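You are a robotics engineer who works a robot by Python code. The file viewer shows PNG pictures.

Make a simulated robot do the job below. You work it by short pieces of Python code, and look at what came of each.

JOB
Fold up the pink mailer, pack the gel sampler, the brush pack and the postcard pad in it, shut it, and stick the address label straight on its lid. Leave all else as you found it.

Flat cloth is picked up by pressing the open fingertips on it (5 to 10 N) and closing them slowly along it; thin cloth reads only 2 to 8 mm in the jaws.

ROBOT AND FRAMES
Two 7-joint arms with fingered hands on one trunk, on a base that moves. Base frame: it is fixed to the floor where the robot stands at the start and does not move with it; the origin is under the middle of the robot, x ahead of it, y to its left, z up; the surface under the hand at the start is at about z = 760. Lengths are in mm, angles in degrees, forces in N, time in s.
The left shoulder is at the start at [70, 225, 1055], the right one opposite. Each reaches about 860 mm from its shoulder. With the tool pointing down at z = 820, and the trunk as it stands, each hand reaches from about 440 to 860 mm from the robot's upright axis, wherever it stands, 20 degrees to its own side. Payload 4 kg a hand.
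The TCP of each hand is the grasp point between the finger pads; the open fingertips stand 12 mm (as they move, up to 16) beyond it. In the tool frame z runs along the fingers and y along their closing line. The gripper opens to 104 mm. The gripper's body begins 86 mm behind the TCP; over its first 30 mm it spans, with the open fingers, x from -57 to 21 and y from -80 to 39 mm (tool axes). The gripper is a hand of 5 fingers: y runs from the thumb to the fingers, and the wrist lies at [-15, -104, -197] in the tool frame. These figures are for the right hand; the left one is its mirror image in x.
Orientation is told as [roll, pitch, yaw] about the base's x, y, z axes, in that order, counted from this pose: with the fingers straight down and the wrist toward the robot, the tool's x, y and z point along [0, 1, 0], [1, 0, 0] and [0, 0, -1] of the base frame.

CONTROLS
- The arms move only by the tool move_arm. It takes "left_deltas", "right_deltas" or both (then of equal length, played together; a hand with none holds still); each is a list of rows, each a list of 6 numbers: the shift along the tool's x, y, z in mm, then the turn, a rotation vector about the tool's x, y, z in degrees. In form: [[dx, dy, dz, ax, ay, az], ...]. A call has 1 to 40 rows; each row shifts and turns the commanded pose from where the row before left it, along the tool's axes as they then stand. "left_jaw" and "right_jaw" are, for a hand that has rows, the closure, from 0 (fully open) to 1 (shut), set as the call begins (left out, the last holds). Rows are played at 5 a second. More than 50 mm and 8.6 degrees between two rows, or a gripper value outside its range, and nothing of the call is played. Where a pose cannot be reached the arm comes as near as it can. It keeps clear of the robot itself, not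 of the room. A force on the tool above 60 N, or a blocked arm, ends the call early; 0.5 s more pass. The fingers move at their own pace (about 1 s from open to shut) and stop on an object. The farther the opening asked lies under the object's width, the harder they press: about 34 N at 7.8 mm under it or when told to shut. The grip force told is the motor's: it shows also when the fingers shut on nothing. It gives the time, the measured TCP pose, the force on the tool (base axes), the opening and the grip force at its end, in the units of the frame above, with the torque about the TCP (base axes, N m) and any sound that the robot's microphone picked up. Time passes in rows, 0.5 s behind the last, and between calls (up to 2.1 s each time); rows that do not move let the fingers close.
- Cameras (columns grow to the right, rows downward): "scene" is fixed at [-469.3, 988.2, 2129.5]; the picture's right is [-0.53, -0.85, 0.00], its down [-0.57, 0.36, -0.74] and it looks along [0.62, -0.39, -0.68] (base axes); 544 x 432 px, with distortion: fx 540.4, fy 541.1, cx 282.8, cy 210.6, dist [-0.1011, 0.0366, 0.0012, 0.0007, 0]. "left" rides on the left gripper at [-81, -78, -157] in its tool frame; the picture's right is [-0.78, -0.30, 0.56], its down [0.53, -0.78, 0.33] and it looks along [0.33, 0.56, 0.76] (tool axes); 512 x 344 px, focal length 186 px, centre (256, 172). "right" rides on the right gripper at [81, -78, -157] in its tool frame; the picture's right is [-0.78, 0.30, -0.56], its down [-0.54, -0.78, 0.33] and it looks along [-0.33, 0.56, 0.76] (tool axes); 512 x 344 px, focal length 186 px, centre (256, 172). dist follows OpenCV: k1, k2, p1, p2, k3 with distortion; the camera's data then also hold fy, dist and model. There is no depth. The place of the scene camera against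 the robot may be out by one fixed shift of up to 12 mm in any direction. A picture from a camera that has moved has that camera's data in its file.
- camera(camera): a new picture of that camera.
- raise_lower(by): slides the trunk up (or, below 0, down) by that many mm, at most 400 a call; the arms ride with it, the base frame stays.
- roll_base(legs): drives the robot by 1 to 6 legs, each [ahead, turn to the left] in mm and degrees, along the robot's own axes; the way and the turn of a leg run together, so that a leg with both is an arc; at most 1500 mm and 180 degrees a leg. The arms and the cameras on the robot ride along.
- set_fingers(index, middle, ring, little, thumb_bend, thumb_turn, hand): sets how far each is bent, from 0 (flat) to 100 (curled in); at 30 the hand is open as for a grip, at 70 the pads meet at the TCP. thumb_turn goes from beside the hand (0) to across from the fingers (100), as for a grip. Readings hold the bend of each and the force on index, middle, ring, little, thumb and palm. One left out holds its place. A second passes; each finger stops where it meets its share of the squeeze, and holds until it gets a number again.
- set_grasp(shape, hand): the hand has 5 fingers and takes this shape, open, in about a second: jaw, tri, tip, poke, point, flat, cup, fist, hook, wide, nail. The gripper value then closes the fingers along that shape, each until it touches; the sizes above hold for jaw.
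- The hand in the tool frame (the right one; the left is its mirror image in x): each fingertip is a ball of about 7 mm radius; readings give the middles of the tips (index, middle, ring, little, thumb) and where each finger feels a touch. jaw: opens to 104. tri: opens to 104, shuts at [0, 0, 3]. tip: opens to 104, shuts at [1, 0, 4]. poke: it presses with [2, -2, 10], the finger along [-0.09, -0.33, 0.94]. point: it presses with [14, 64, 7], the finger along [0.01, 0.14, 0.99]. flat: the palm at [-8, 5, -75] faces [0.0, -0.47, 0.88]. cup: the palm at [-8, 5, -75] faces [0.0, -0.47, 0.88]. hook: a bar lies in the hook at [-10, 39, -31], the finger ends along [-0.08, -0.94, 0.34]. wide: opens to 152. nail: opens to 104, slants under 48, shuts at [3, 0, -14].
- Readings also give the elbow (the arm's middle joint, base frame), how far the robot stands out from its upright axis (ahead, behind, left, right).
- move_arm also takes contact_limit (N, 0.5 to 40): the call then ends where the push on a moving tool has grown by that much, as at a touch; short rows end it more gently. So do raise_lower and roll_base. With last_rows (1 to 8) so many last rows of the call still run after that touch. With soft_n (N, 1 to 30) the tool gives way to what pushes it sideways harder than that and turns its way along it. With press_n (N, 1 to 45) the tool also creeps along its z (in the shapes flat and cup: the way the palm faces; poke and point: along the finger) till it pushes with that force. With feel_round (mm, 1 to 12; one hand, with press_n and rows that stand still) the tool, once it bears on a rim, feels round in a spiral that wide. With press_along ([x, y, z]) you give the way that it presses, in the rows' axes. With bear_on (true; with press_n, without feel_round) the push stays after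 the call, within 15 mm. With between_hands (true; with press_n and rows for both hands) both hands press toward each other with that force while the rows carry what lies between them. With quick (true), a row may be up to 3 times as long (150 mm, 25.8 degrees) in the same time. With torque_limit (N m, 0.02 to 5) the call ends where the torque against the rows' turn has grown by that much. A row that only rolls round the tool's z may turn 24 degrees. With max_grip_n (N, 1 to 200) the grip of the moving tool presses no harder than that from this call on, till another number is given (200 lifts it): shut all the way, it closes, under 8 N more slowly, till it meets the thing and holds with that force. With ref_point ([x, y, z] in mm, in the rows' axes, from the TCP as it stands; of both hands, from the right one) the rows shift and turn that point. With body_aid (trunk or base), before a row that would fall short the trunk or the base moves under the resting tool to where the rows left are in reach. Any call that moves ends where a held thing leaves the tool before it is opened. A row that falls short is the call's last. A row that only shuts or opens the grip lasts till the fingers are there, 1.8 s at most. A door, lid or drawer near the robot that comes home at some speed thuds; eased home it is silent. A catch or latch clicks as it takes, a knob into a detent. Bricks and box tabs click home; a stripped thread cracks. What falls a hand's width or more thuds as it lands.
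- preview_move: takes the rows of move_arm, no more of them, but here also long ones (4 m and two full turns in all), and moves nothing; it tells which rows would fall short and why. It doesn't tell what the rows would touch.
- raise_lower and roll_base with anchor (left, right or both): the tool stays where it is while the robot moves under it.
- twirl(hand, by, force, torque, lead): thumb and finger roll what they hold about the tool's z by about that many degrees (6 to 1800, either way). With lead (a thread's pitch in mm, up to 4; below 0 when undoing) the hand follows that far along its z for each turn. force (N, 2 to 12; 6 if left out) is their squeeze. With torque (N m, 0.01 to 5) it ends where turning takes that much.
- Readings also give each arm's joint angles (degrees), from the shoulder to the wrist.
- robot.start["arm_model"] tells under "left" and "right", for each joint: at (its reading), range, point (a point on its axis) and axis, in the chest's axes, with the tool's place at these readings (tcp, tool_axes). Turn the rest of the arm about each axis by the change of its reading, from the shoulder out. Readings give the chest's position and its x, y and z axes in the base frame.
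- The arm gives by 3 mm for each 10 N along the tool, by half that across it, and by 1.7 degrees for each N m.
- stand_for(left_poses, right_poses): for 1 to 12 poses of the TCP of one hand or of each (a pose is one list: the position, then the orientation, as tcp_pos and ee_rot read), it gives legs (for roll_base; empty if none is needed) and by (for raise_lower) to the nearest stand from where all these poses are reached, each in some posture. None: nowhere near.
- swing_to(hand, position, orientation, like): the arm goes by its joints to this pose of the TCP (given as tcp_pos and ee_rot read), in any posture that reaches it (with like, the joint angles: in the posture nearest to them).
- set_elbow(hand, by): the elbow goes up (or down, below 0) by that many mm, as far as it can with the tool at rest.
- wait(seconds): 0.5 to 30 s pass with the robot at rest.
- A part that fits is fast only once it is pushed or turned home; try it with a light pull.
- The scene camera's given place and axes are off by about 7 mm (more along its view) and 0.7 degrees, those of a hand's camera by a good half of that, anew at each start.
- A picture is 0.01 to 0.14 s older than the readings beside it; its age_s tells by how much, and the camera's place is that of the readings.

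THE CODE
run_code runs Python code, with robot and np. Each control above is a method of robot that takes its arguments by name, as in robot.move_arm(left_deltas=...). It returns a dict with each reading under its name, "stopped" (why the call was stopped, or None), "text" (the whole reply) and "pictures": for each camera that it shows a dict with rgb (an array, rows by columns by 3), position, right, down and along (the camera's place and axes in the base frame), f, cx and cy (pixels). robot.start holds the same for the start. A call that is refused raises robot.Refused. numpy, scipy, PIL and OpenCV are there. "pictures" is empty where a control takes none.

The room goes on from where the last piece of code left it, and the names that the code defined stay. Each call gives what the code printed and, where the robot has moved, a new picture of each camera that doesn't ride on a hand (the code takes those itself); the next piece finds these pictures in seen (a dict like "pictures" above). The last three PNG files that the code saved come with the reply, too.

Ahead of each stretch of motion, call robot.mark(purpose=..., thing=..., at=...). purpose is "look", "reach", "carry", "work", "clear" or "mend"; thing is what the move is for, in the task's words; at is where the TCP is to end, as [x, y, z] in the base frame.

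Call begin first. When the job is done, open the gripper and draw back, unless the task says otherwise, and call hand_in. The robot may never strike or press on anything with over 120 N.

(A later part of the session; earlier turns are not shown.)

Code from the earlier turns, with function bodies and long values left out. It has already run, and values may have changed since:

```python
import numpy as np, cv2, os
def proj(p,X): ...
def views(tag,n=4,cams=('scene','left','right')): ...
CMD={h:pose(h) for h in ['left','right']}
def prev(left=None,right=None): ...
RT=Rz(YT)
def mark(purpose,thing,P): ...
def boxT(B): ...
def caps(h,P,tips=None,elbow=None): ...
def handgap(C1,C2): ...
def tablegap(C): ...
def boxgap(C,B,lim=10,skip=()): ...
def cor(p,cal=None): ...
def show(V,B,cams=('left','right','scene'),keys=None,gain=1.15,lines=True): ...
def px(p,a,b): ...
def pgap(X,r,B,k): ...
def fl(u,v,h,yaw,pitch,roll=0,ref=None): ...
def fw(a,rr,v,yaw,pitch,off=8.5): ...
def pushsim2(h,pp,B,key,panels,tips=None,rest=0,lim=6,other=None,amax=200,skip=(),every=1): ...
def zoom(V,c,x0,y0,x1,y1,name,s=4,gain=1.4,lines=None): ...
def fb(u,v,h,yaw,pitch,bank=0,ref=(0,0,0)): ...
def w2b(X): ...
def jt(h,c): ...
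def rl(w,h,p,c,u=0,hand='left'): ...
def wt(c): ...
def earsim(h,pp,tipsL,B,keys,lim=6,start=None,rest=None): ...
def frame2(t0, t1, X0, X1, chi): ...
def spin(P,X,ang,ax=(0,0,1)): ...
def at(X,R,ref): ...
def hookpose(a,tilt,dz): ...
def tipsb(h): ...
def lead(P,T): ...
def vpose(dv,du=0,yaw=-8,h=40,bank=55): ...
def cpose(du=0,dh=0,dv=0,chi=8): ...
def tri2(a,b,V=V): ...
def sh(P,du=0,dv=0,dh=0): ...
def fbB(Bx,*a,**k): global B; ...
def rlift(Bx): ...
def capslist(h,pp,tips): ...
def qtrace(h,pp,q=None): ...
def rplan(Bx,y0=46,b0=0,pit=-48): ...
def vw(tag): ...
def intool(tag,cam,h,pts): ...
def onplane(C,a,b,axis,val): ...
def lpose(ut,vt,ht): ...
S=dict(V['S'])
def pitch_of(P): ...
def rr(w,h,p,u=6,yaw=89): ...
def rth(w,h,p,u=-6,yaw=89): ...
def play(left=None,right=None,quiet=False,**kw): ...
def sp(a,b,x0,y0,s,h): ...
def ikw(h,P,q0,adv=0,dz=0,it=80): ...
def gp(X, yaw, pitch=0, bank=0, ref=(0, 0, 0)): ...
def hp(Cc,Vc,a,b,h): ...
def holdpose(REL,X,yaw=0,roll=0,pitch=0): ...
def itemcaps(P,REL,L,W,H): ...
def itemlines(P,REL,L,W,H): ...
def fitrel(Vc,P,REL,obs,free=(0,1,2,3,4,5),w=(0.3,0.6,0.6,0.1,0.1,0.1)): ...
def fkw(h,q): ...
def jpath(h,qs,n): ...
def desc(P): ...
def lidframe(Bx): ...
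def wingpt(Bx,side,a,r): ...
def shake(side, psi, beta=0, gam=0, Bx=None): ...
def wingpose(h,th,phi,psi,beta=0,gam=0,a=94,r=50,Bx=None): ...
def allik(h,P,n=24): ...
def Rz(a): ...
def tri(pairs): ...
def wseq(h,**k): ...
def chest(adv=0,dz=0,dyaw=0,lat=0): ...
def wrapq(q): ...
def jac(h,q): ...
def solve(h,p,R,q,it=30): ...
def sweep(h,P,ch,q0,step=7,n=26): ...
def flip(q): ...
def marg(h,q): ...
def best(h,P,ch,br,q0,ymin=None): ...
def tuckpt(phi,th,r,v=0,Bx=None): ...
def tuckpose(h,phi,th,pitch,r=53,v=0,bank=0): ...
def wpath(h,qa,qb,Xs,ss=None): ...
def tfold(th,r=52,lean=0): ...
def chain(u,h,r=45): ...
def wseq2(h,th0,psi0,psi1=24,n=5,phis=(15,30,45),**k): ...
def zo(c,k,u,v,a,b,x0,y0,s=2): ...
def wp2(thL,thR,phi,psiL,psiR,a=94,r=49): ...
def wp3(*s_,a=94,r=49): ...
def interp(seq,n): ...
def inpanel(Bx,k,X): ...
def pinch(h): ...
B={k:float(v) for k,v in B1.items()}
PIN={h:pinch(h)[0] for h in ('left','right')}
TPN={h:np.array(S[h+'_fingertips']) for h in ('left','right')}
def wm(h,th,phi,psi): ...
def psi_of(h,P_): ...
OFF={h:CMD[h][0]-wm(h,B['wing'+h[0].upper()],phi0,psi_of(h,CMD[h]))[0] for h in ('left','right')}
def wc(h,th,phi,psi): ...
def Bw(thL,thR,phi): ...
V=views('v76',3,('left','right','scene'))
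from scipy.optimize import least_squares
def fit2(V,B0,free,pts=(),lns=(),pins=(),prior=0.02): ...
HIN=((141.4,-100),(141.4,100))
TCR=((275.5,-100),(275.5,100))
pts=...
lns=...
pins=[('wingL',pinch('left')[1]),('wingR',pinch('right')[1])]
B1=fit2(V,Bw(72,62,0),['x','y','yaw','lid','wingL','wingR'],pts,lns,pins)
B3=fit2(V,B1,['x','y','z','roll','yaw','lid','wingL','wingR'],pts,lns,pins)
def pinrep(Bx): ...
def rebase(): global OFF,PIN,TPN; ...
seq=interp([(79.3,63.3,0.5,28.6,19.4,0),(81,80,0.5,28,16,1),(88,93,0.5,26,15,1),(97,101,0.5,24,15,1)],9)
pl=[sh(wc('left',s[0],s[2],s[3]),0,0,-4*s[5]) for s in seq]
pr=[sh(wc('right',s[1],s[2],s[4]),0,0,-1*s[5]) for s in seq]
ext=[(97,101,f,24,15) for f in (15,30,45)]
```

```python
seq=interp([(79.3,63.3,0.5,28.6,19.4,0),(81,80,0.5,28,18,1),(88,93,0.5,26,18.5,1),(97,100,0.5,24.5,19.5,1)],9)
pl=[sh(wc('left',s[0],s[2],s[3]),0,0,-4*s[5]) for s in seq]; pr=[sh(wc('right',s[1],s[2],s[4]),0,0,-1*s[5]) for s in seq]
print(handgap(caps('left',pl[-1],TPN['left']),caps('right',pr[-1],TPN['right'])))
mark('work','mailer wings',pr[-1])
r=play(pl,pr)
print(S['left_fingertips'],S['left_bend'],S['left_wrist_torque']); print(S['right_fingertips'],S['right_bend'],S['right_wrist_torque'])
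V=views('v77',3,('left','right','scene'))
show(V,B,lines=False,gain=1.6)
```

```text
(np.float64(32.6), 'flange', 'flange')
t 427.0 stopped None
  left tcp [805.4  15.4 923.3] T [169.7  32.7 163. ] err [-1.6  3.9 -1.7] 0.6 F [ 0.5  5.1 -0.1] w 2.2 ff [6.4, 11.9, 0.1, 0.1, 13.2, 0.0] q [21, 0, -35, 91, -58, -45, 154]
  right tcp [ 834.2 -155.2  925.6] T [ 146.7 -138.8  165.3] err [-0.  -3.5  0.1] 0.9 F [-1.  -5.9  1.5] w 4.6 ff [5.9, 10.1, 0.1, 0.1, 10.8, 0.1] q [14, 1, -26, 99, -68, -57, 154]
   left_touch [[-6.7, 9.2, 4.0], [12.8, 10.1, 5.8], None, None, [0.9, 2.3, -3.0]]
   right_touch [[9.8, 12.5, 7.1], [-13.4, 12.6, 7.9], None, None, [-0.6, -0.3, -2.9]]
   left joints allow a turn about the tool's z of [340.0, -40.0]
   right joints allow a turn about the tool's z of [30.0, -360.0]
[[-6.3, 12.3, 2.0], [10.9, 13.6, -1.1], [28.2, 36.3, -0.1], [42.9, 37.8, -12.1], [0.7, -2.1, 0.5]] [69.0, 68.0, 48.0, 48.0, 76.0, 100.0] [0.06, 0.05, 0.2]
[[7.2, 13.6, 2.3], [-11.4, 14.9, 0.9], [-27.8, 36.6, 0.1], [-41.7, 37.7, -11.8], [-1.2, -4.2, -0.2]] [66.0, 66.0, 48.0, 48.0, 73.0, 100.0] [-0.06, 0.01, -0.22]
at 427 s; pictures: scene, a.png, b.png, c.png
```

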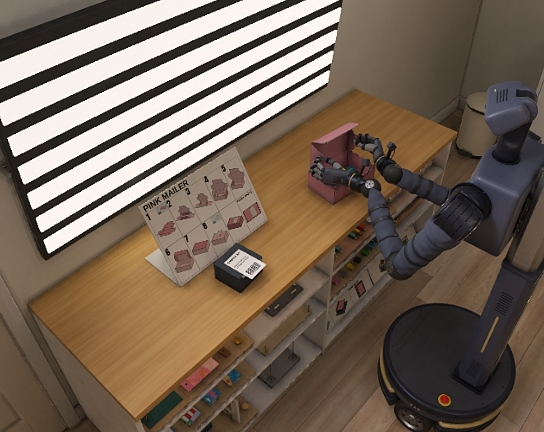

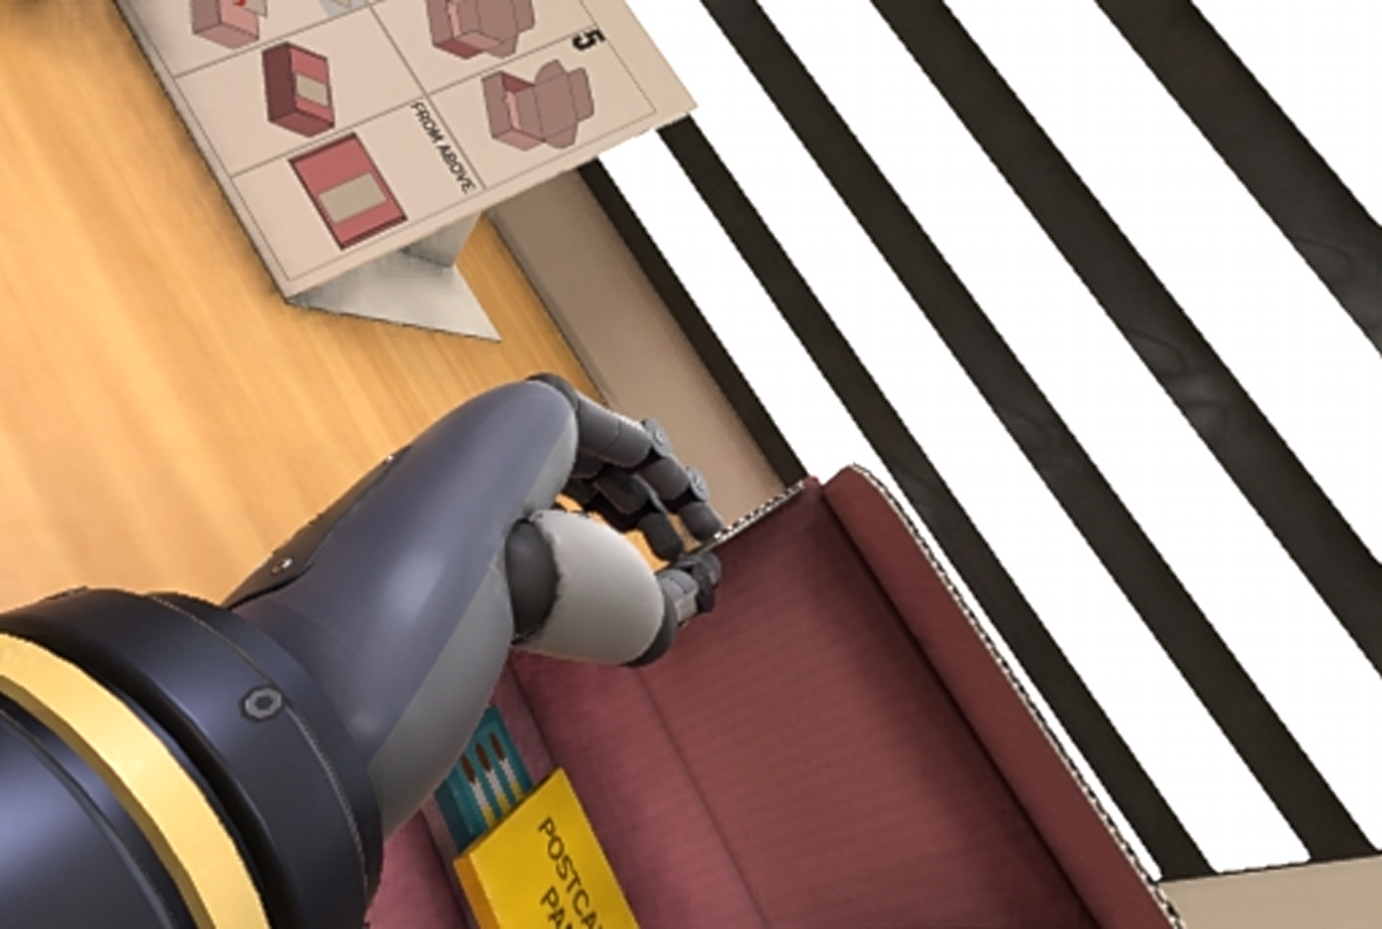

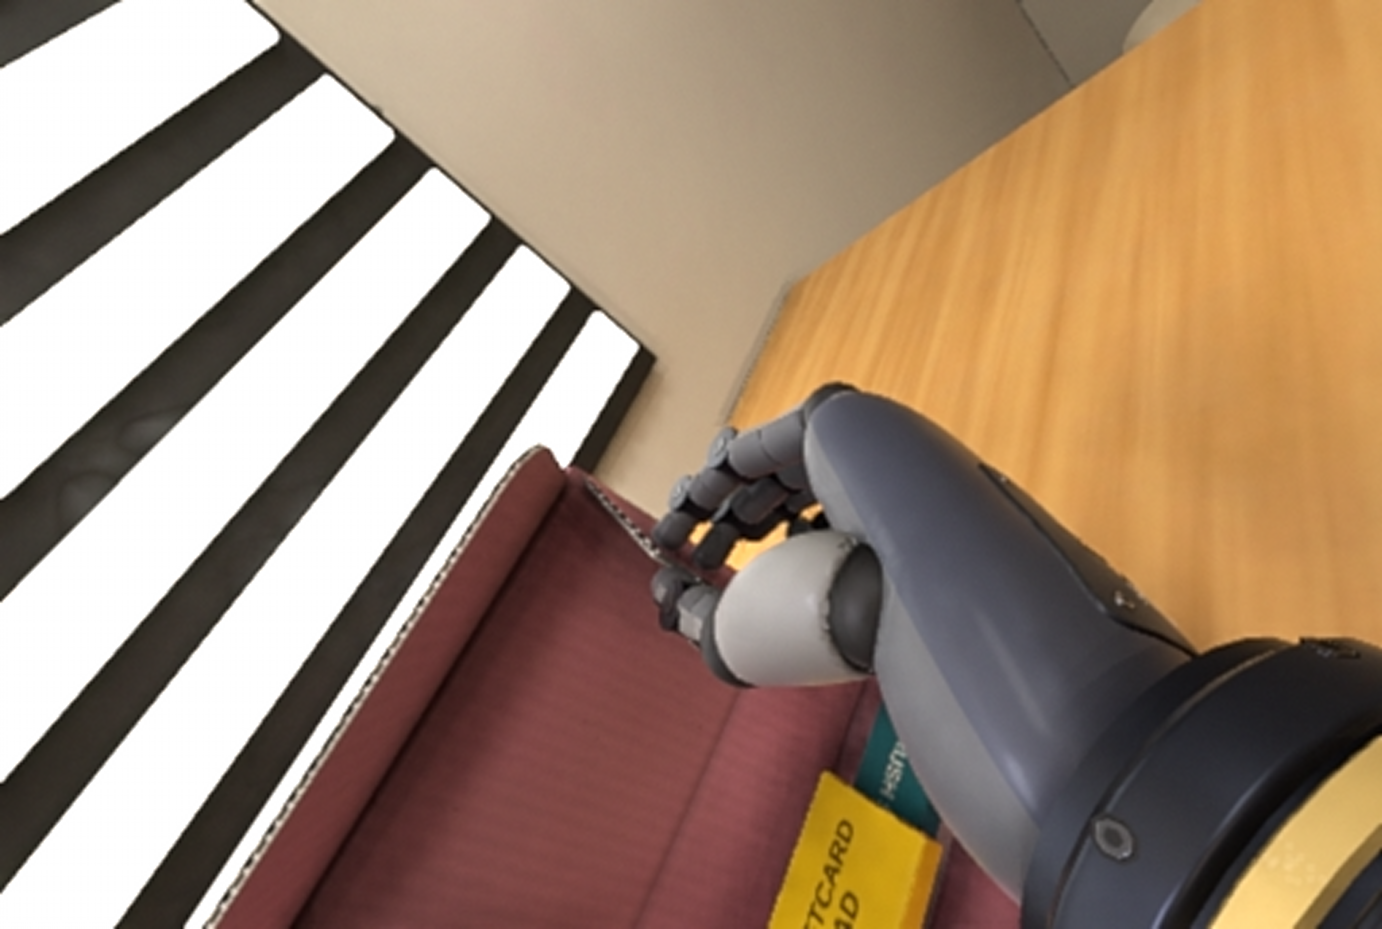

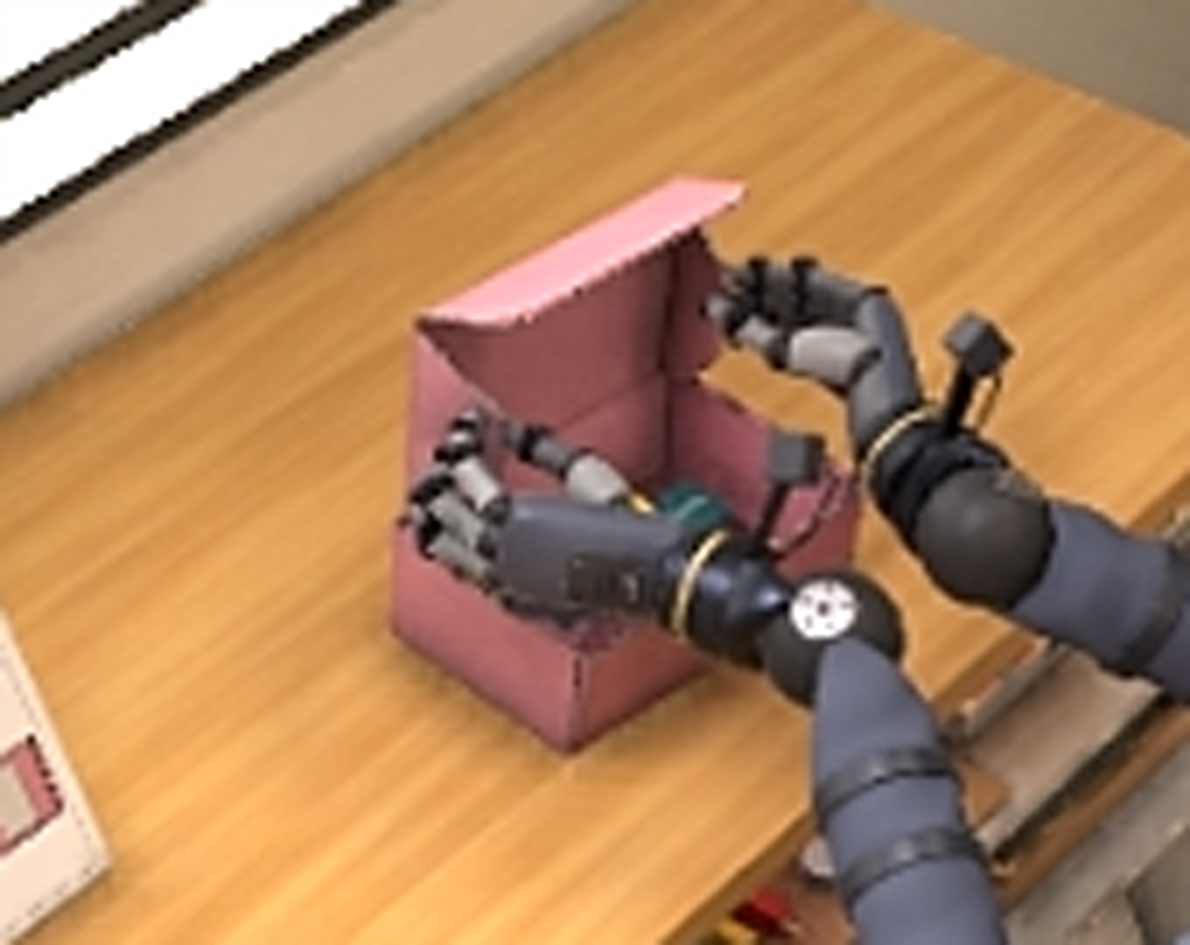

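```python
pts=[('left','wingL',248,165,712,543),('left','lid',275.5,102,812,477),('right','wingR',248,-165,660,557),('right','lid',275.5,-102,572,466),
('scene','base',-69,112.7,568,752),('scene','base',69,112.7,392,630),('scene','lid',275.5,102,418,322),('scene','lid',275.5,-102,680,178)]
lns=[('left','lid',*HIN,648,690),('left','lid',*HIN,765,905),('right','lid',*HIN,735,705),('right','lid',*HIN,640,915),('left','lid',*TCR,850,540),('left','lid',*TCR,1080,915),('right','lid',*TCR,550,510),('right','lid',*TCR,300,905),
('right','lid',(141,-102),(275,-102),640,510)]
pins=[('wingL',pinch('left')[1]),('wingR',pinch('right')[1])]
B1=fit2(V,Bw(92,103,0),['x','y','yaw','lid','wingL','wingR'],pts,lns,pins)
B3=fit2(V,B1,['x','y','z','roll','yaw','lid','wingL','wingR'],pts,lns,pins)
pinrep(B1); pinrep(B3)
show(V,B1,lines=True,gain=1.5)
```

```text
{'x': 139.3, 'y': -57.7, 'yaw': -7.7, 'lid': 11.2, 'wingL': 94.8, 'wingR': 108.6} res [-0.0, -0.3, -0.6, 0.4, -0.6, -0.1, 1.0, 1.2, 0.0, 0.0, 0.2, -0.3, 0.3, -0.3, 0.8, 0.4, 0.3, 3.1, -1.4, -1.1, 0.1, -2.1, -0.1, 1.6, 0.2, -0.5, 0.3]
{'x': 139.2, 'y': -57.2, 'z': 1.3, 'roll': 0.4, 'yaw': -7.0, 'lid': 11.4, 'wingL': 94.3, 'wingR': 109.1} res [0.0, -0.2, -0.1, 0.1, -0.3, -0.1, 1.4, 1.3, 0.4, -0.0, 0.3, -0.1, 0.7, -0.3, 0.7, 0.4, 0.2, 3.0, -1.6, -1.2, -0.3, -1.8, 0.1, 1.0, 0.4, -0.4, 0.2]
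left [0.6 5.4 0.6] a,r,off [93.  52.4 -0.7]
right [-0.7  5.   0.8] a,r,off [95.2 55.4  0.5]
left [0.6 5.4 0.6] a,r,off [92.1 50.8 -0.5]
right [-0.7  5.   0.8] a,r,off [95.8 56.1  0.3]
at 427 s; pictures: a.png, b.png, c.png
```

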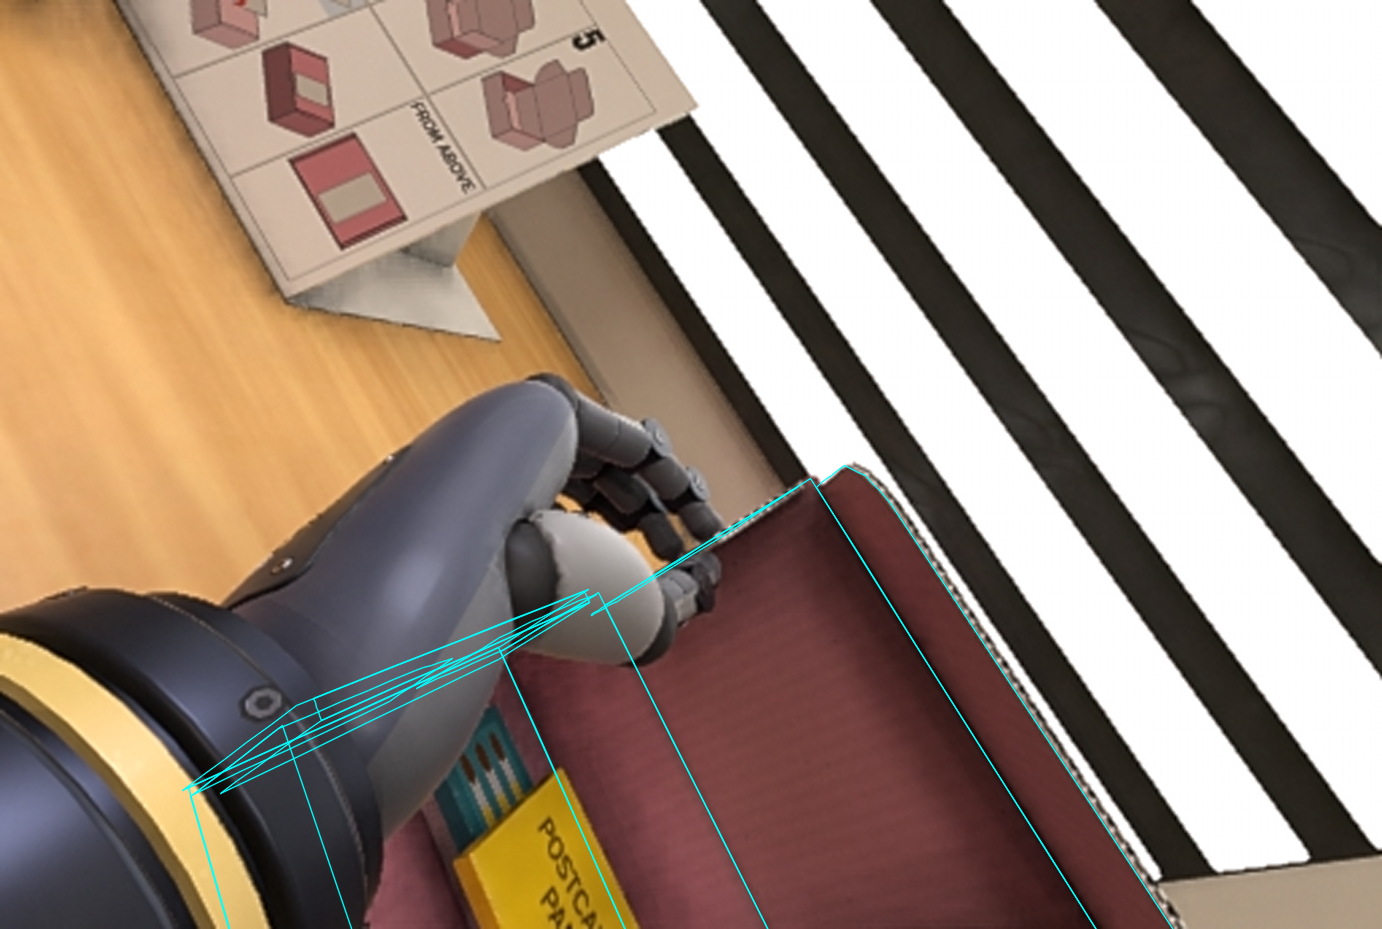

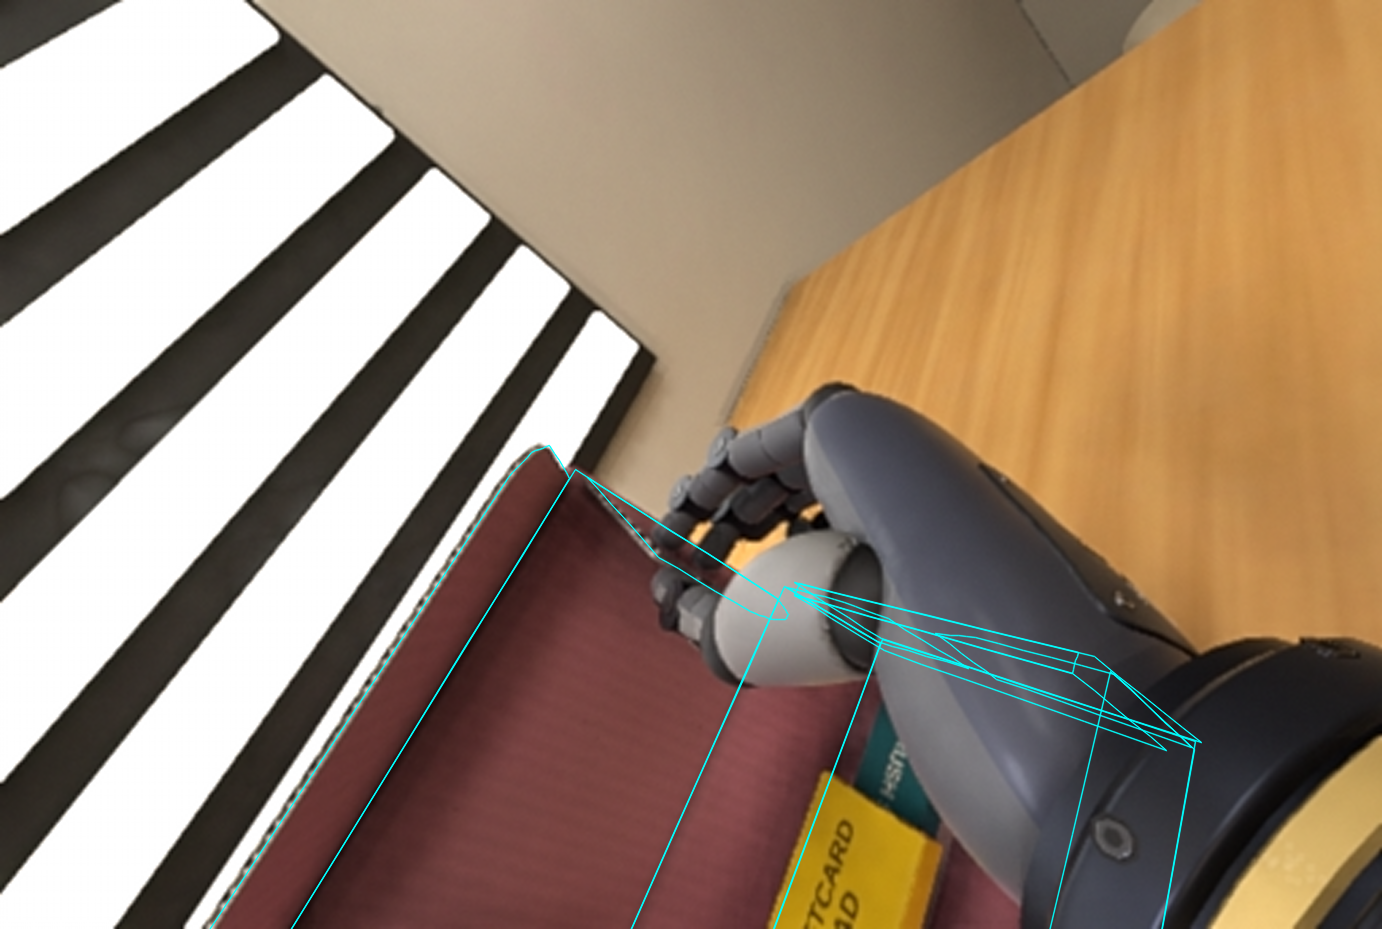

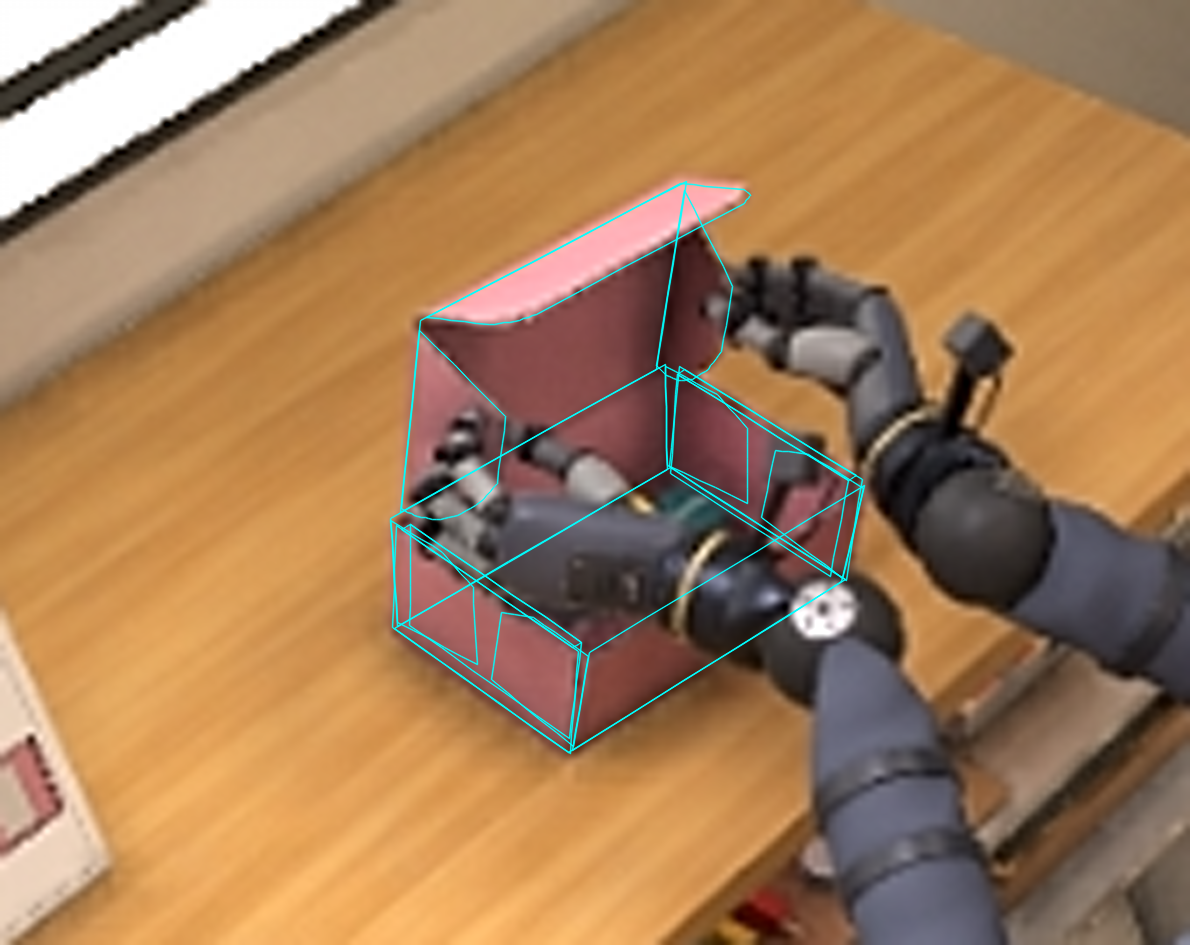

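```python
B.update(x=139.3,y=-57.5,yaw=-7.4,lid=11.3,wingL=94.6,wingR=108.8)
AR={'left':(92.5,52),'right':(95.5,55.5)}
rebase()
seq=interp([(94.6,108.8,3.6,24.3,19.7),(96,108,14,24.3,19.7),(96,106,25,24.3,19.7),(95,100,35,24.3,19.7),(94,96,45,24.3,19.7)],16)
pl=[wc('left',s[0],s[2],s[3]) for s in seq]; pr=[wc('right',s[1],s[2],s[4]) for s in seq]
for s in seq[7::2]:
    Bx=Bw(s[0],s[1],s[2]); Ca=caps('left',wm('left',s[0],s[2],s[3]),TPN['left']); Cb=caps('right',wm('right',s[1],s[2],s[4]),TPN['right'])
    print(np.round(s),'L',boxgap(Ca,Bx,14,skip=('wingL',)),'| R',boxgap(Cb,Bx,14,skip=('wingR',)),tablegap(Ca),tablegap(Cb))
r=prev(pl,pr)
```

```text
{'left': (np.float64(24.3), array([ 1.7, -4.8,  2.2])), 'right': (np.float64(19.7), array([ 0.4,  4.5, -0.2]))}
[ 96. 106.  25.  24.  20.] L  | R front/palm:10.9 earFR/palm:12.8 sideR/palm:9.9 spineR/palm:11 (np.float64(76.3), 'flange') (np.float64(78.8), 'flange')
[ 96. 103.  30.  24.  20.] L sideL/f3:13 sideL/palm:13.4 spineL/f3:13.4 | R front/palm:8.8 earFR/palm:9.9 sideR/palm:8.1 sideR/f3:9.4 sideR/f3p:12.2 spineR/f3:9.4 spineR/palm:10.7 spineR/f3p:13.3 (np.float64(68.6), 'flange') (np.float64(71.3), 'flange')
[ 95. 100.  35.  24.  20.] L sideL/f3:10.8 sideL/f2:12.9 sideL/palm:13.6 spineL/f3:11.7 spineL/f2:12.7 | R front/palm:10.3 earFR/palm:10.4 earFR/f3:12.4 sideR/f3:7.1 sideR/palm:10 sideR/f2:12.4 sideR/f3p:12.5 spineR/f3:7.8 spineR/f2:12 spineR/palm:13.6 (np.float64(60.4), 'flange') (np.float64(63.2), 'palm')
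[94. 98. 40. 24. 20.] L sideL/f2:7.3 sideL/f3:11.2 spineL/f2:7.7 spineL/f3:13.4 | R front/palm:13.7 earFR/f3:11.3 earFR/palm:13.4 sideR/f2:6.5 sideR/f3:8.4 sideR/palm:13.8 spineR/f2:6.8 spineR/f3:10.4 innerR/f2:13.8 (np.float64(51.9), 'flange') (np.float64(54.2), 'palm')
[94. 96. 45. 24. 20.] L earFL/f2:12.1 earFL/f1:12.9 sideL/f2:5.3 sideL/f1:8.8 sideL/f3:11.8 spineL/f2:6.4 spineL/f1:7.6 innerL/f1:8.7 innerL/f2:13.8 | R earFR/f2:10.2 earFR/f1:11 earFR/f3:13.3 sideR/f2:5.3 sideR/f1:8.1 sideR/f3:10.4 spineR/f2:6.4 spineR/f1:7 innerR/f1:8 innerR/f2:13.8 (np.float64(43.2), 'flange') (np.float64(44.9), 'palm')
preview 16 rows: every row is in reach
left fingertips at the last pose, as now bent (base frame): [[766.0, 17.0, 870.0], [764.0, 19.0, 852.0], [771.0, 41.0, 835.0], [760.0, 45.0, 820.0], [761.0, 3.0, 863.0]]
right fingertips at the last pose, as now bent (base frame): [[796.0, -183.0, 869.0], [796.0, -185.0, 851.0], [805.0, -204.0, 834.0], [796.0, -211.0, 820.0], [787.0, -168.0, 861.0]]
at 427 s; pictures: scene
```

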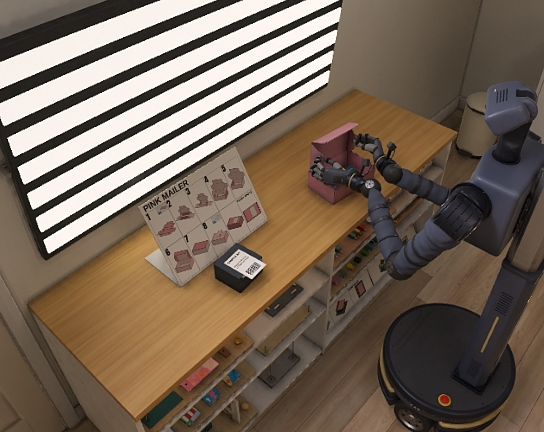

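```python
mark('work','mailer lid and wings',pr[-1])
r=play(pl[:8],pr[:8])
print(S['left_fingertips'],S['left_wrist_torque']); print(S['right_fingertips'],S['right_wrist_torque'])
V=views('v78',3,('left','right','scene'))
s=seq[7]; show(V,Bw(s[0],s[1],s[2]),lines=True,gain=1.6)
```

```text
t 428.9 stopped None
  left tcp [777.2   8.6 899.1] T [140.7  34.5 138.8] err [-2.2  3.4  1.3] 1.1 F [-0.8  4.9  3.2] w 3.2 ff [9.6, 7.3, 0.1, 0.0, 11.7, 0.0] q [16, 2, -36, 93, -64, -45, 160]
  right tcp [ 804.  -162.5  900. ] T [ 115.7 -136.8  139.7] err [-0.8 -2.9  2.6] 0.7 F [-1.6 -5.4  4.2] w 4.0 ff [8.5, 4.7, 0.0, 0.0, 9.2, 0.0] q [8, 2, -28, 101, -73, -57, 159]
   left_touch [[-9.4, 12.0, 6.1], [8.7, 13.1, 7.7], None, None, [1.2, 2.5, -3.1]]
   right_touch [[8.6, 13.5, 6.9], [-7.8, 11.6, 9.1], None, None, [-1.3, 1.4, -3.5]]
   left joints allow a turn about the tool's z of [340.0, -50.0]
   right joints allow a turn about the tool's z of [40.0, -360.0]
[[-8.0, 15.9, 2.7], [11.3, 16.5, 0.5], [28.2, 36.3, -0.1], [42.9, 37.8, -12.1], [1.4, -0.9, -1.6]] [0.03, -0.15, 0.23]
[[7.6, 14.7, 1.9], [-11.6, 15.2, 0.9], [-27.8, 36.6, 0.1], [-41.7, 37.7, -11.8], [-0.8, -2.2, -0.6]] [0.04, -0.13, -0.17]
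at 429 s; pictures: scene, a.png, b.png, c.png
```

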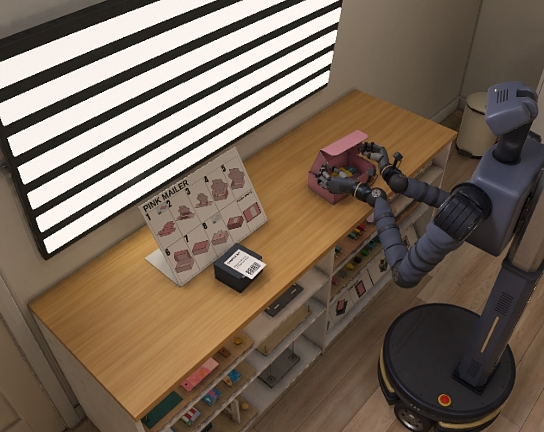

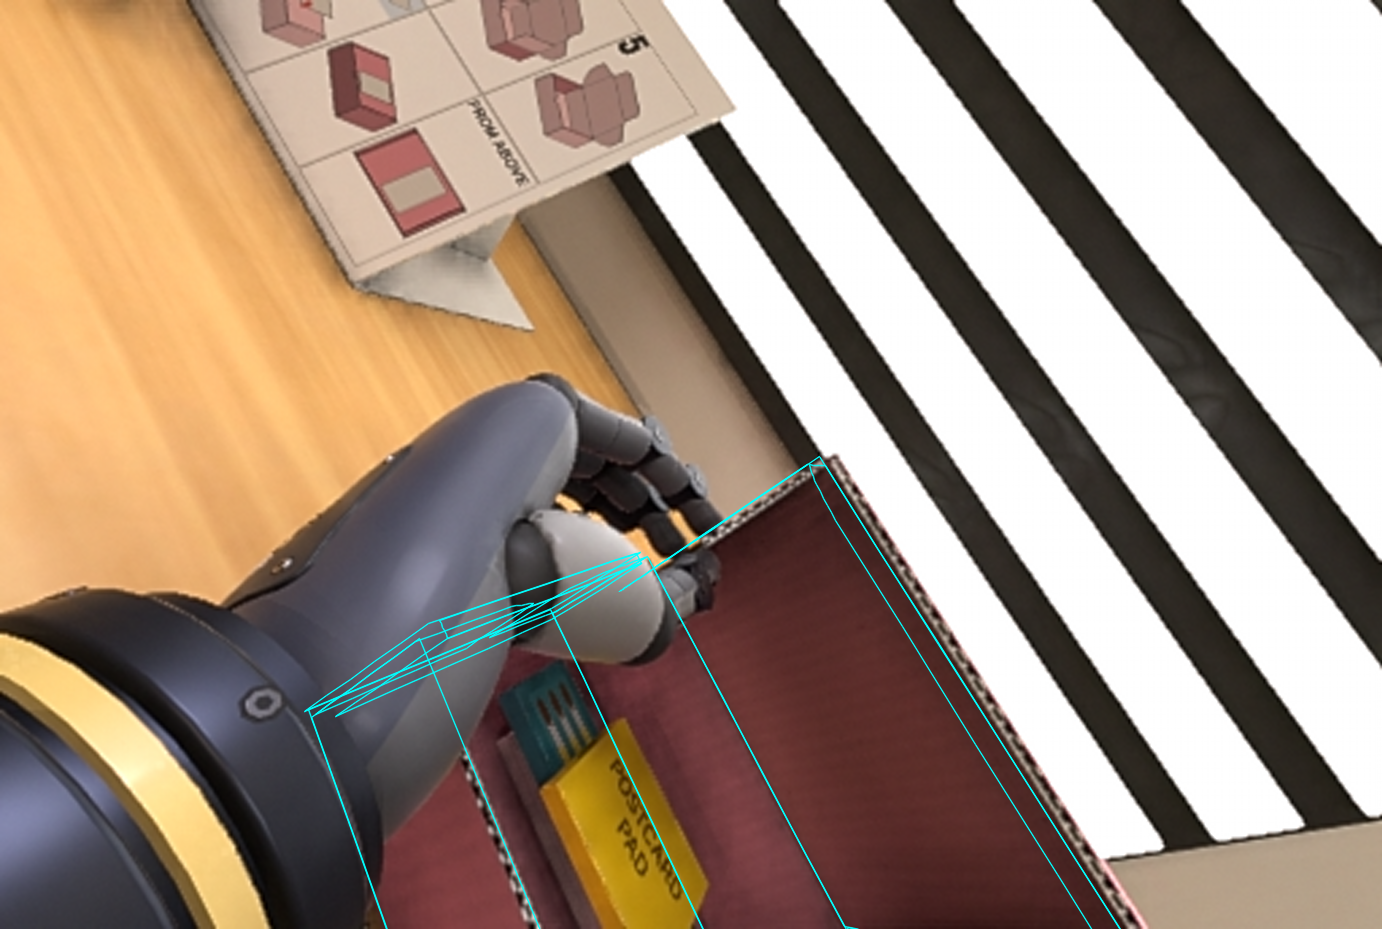

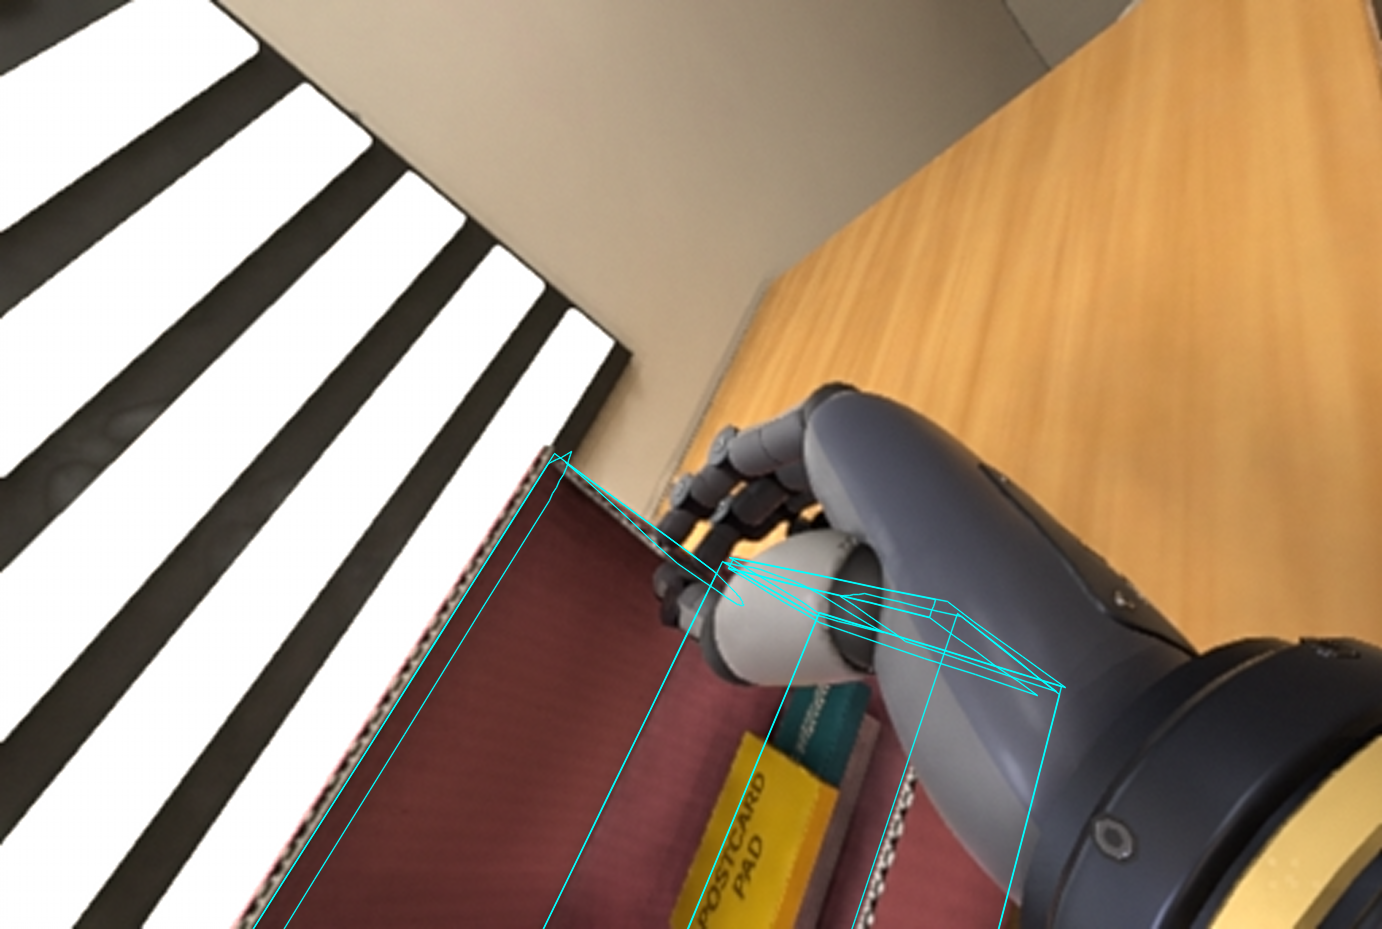

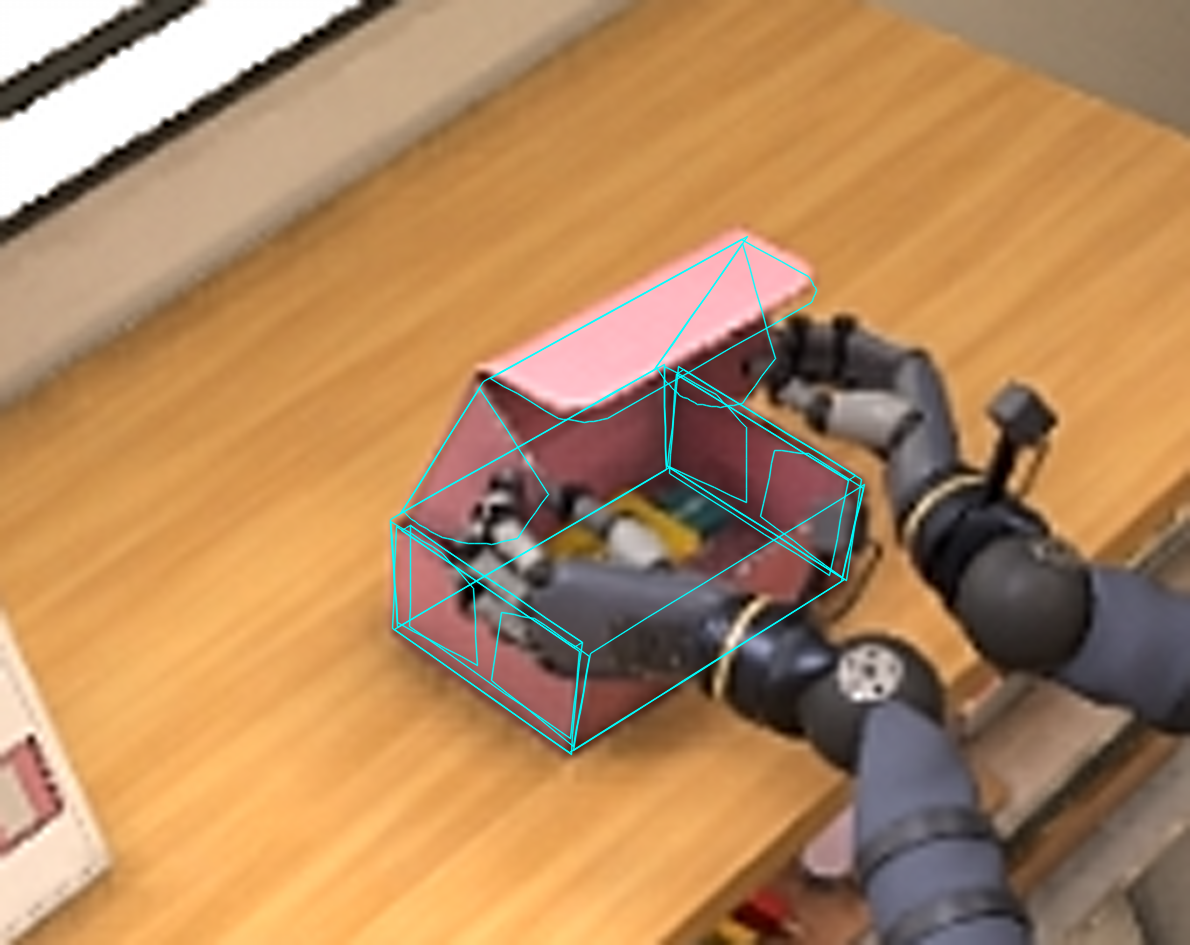

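```python
seq=interp([(96,106,25,24.3,19.7),(95.5,101,36,24.3,19.7),(94.5,97,47,24.3,19.7)],8)
pl=[wc('left',s[0],s[2],s[3]) for s in seq]; pr=[wc('right',s[1],s[2],s[4]) for s in seq]
mark('work','mailer lid and wings',pr[-1])
r=play(pl,pr)
print(S['left_fingertips'],S['left_wrist_torque']); print(S['right_fingertips'],S['right_wrist_torque'])
V=views('v79',3,('left','right','scene'))
show(V,Bw(94,96,44),lines=True,gain=1.6)
```

```text
t 430.9 stopped None
  left tcp [760.8   6.6 862.3] T [124.4  37.5 102. ] err [-1.8  2.8  1.3] 0.9 F [-1.1  3.2  2.3] w 2.9 ff [8.7, 5.7, 0.0, 0.1, 10.6, 0.0] q [12, 2, -37, 91, -71, -43, 167]
  right tcp [ 786.9 -173.5  858.9] T [  96.1 -142.3   98.6] err [-0.9 -2.2  0.6] 0.5 F [-0.9 -1.9  2.2] w 2.8 ff [6.4, 4.1, 0.0, 0.0, 8.0, 0.1] q [4, 4, -28, 99, -78, -56, 167]
   left_touch [[-7.7, 11.4, 4.1], [7.1, 12.3, 7.7], None, None, [0.4, 3.7, -2.0]]
   right_touch [[7.0, 10.2, 3.9], [-8.1, 11.2, 7.2], None, None, [-0.9, 2.9, -2.1]]
   left joints allow a turn about the tool's z of [10.0, -90.0]
   right joints allow a turn about the tool's z of [80.0, -260.0]
[[-8.0, 15.9, 2.7], [11.3, 16.5, 0.5], [28.2, 36.3, -0.1], [42.9, 37.8, -12.1], [1.4, -0.9, -1.6]] [-0.02, -0.11, 0.17]
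[[7.6, 14.7, 1.9], [-12.1, 13.9, 1.2], [-27.8, 36.6, 0.1], [-41.7, 37.7, -11.8], [-1.0, -1.3, -0.1]] [0.01, -0.06, -0.11]
at 431 s; pictures: scene, a.png, b.png, c.png
```

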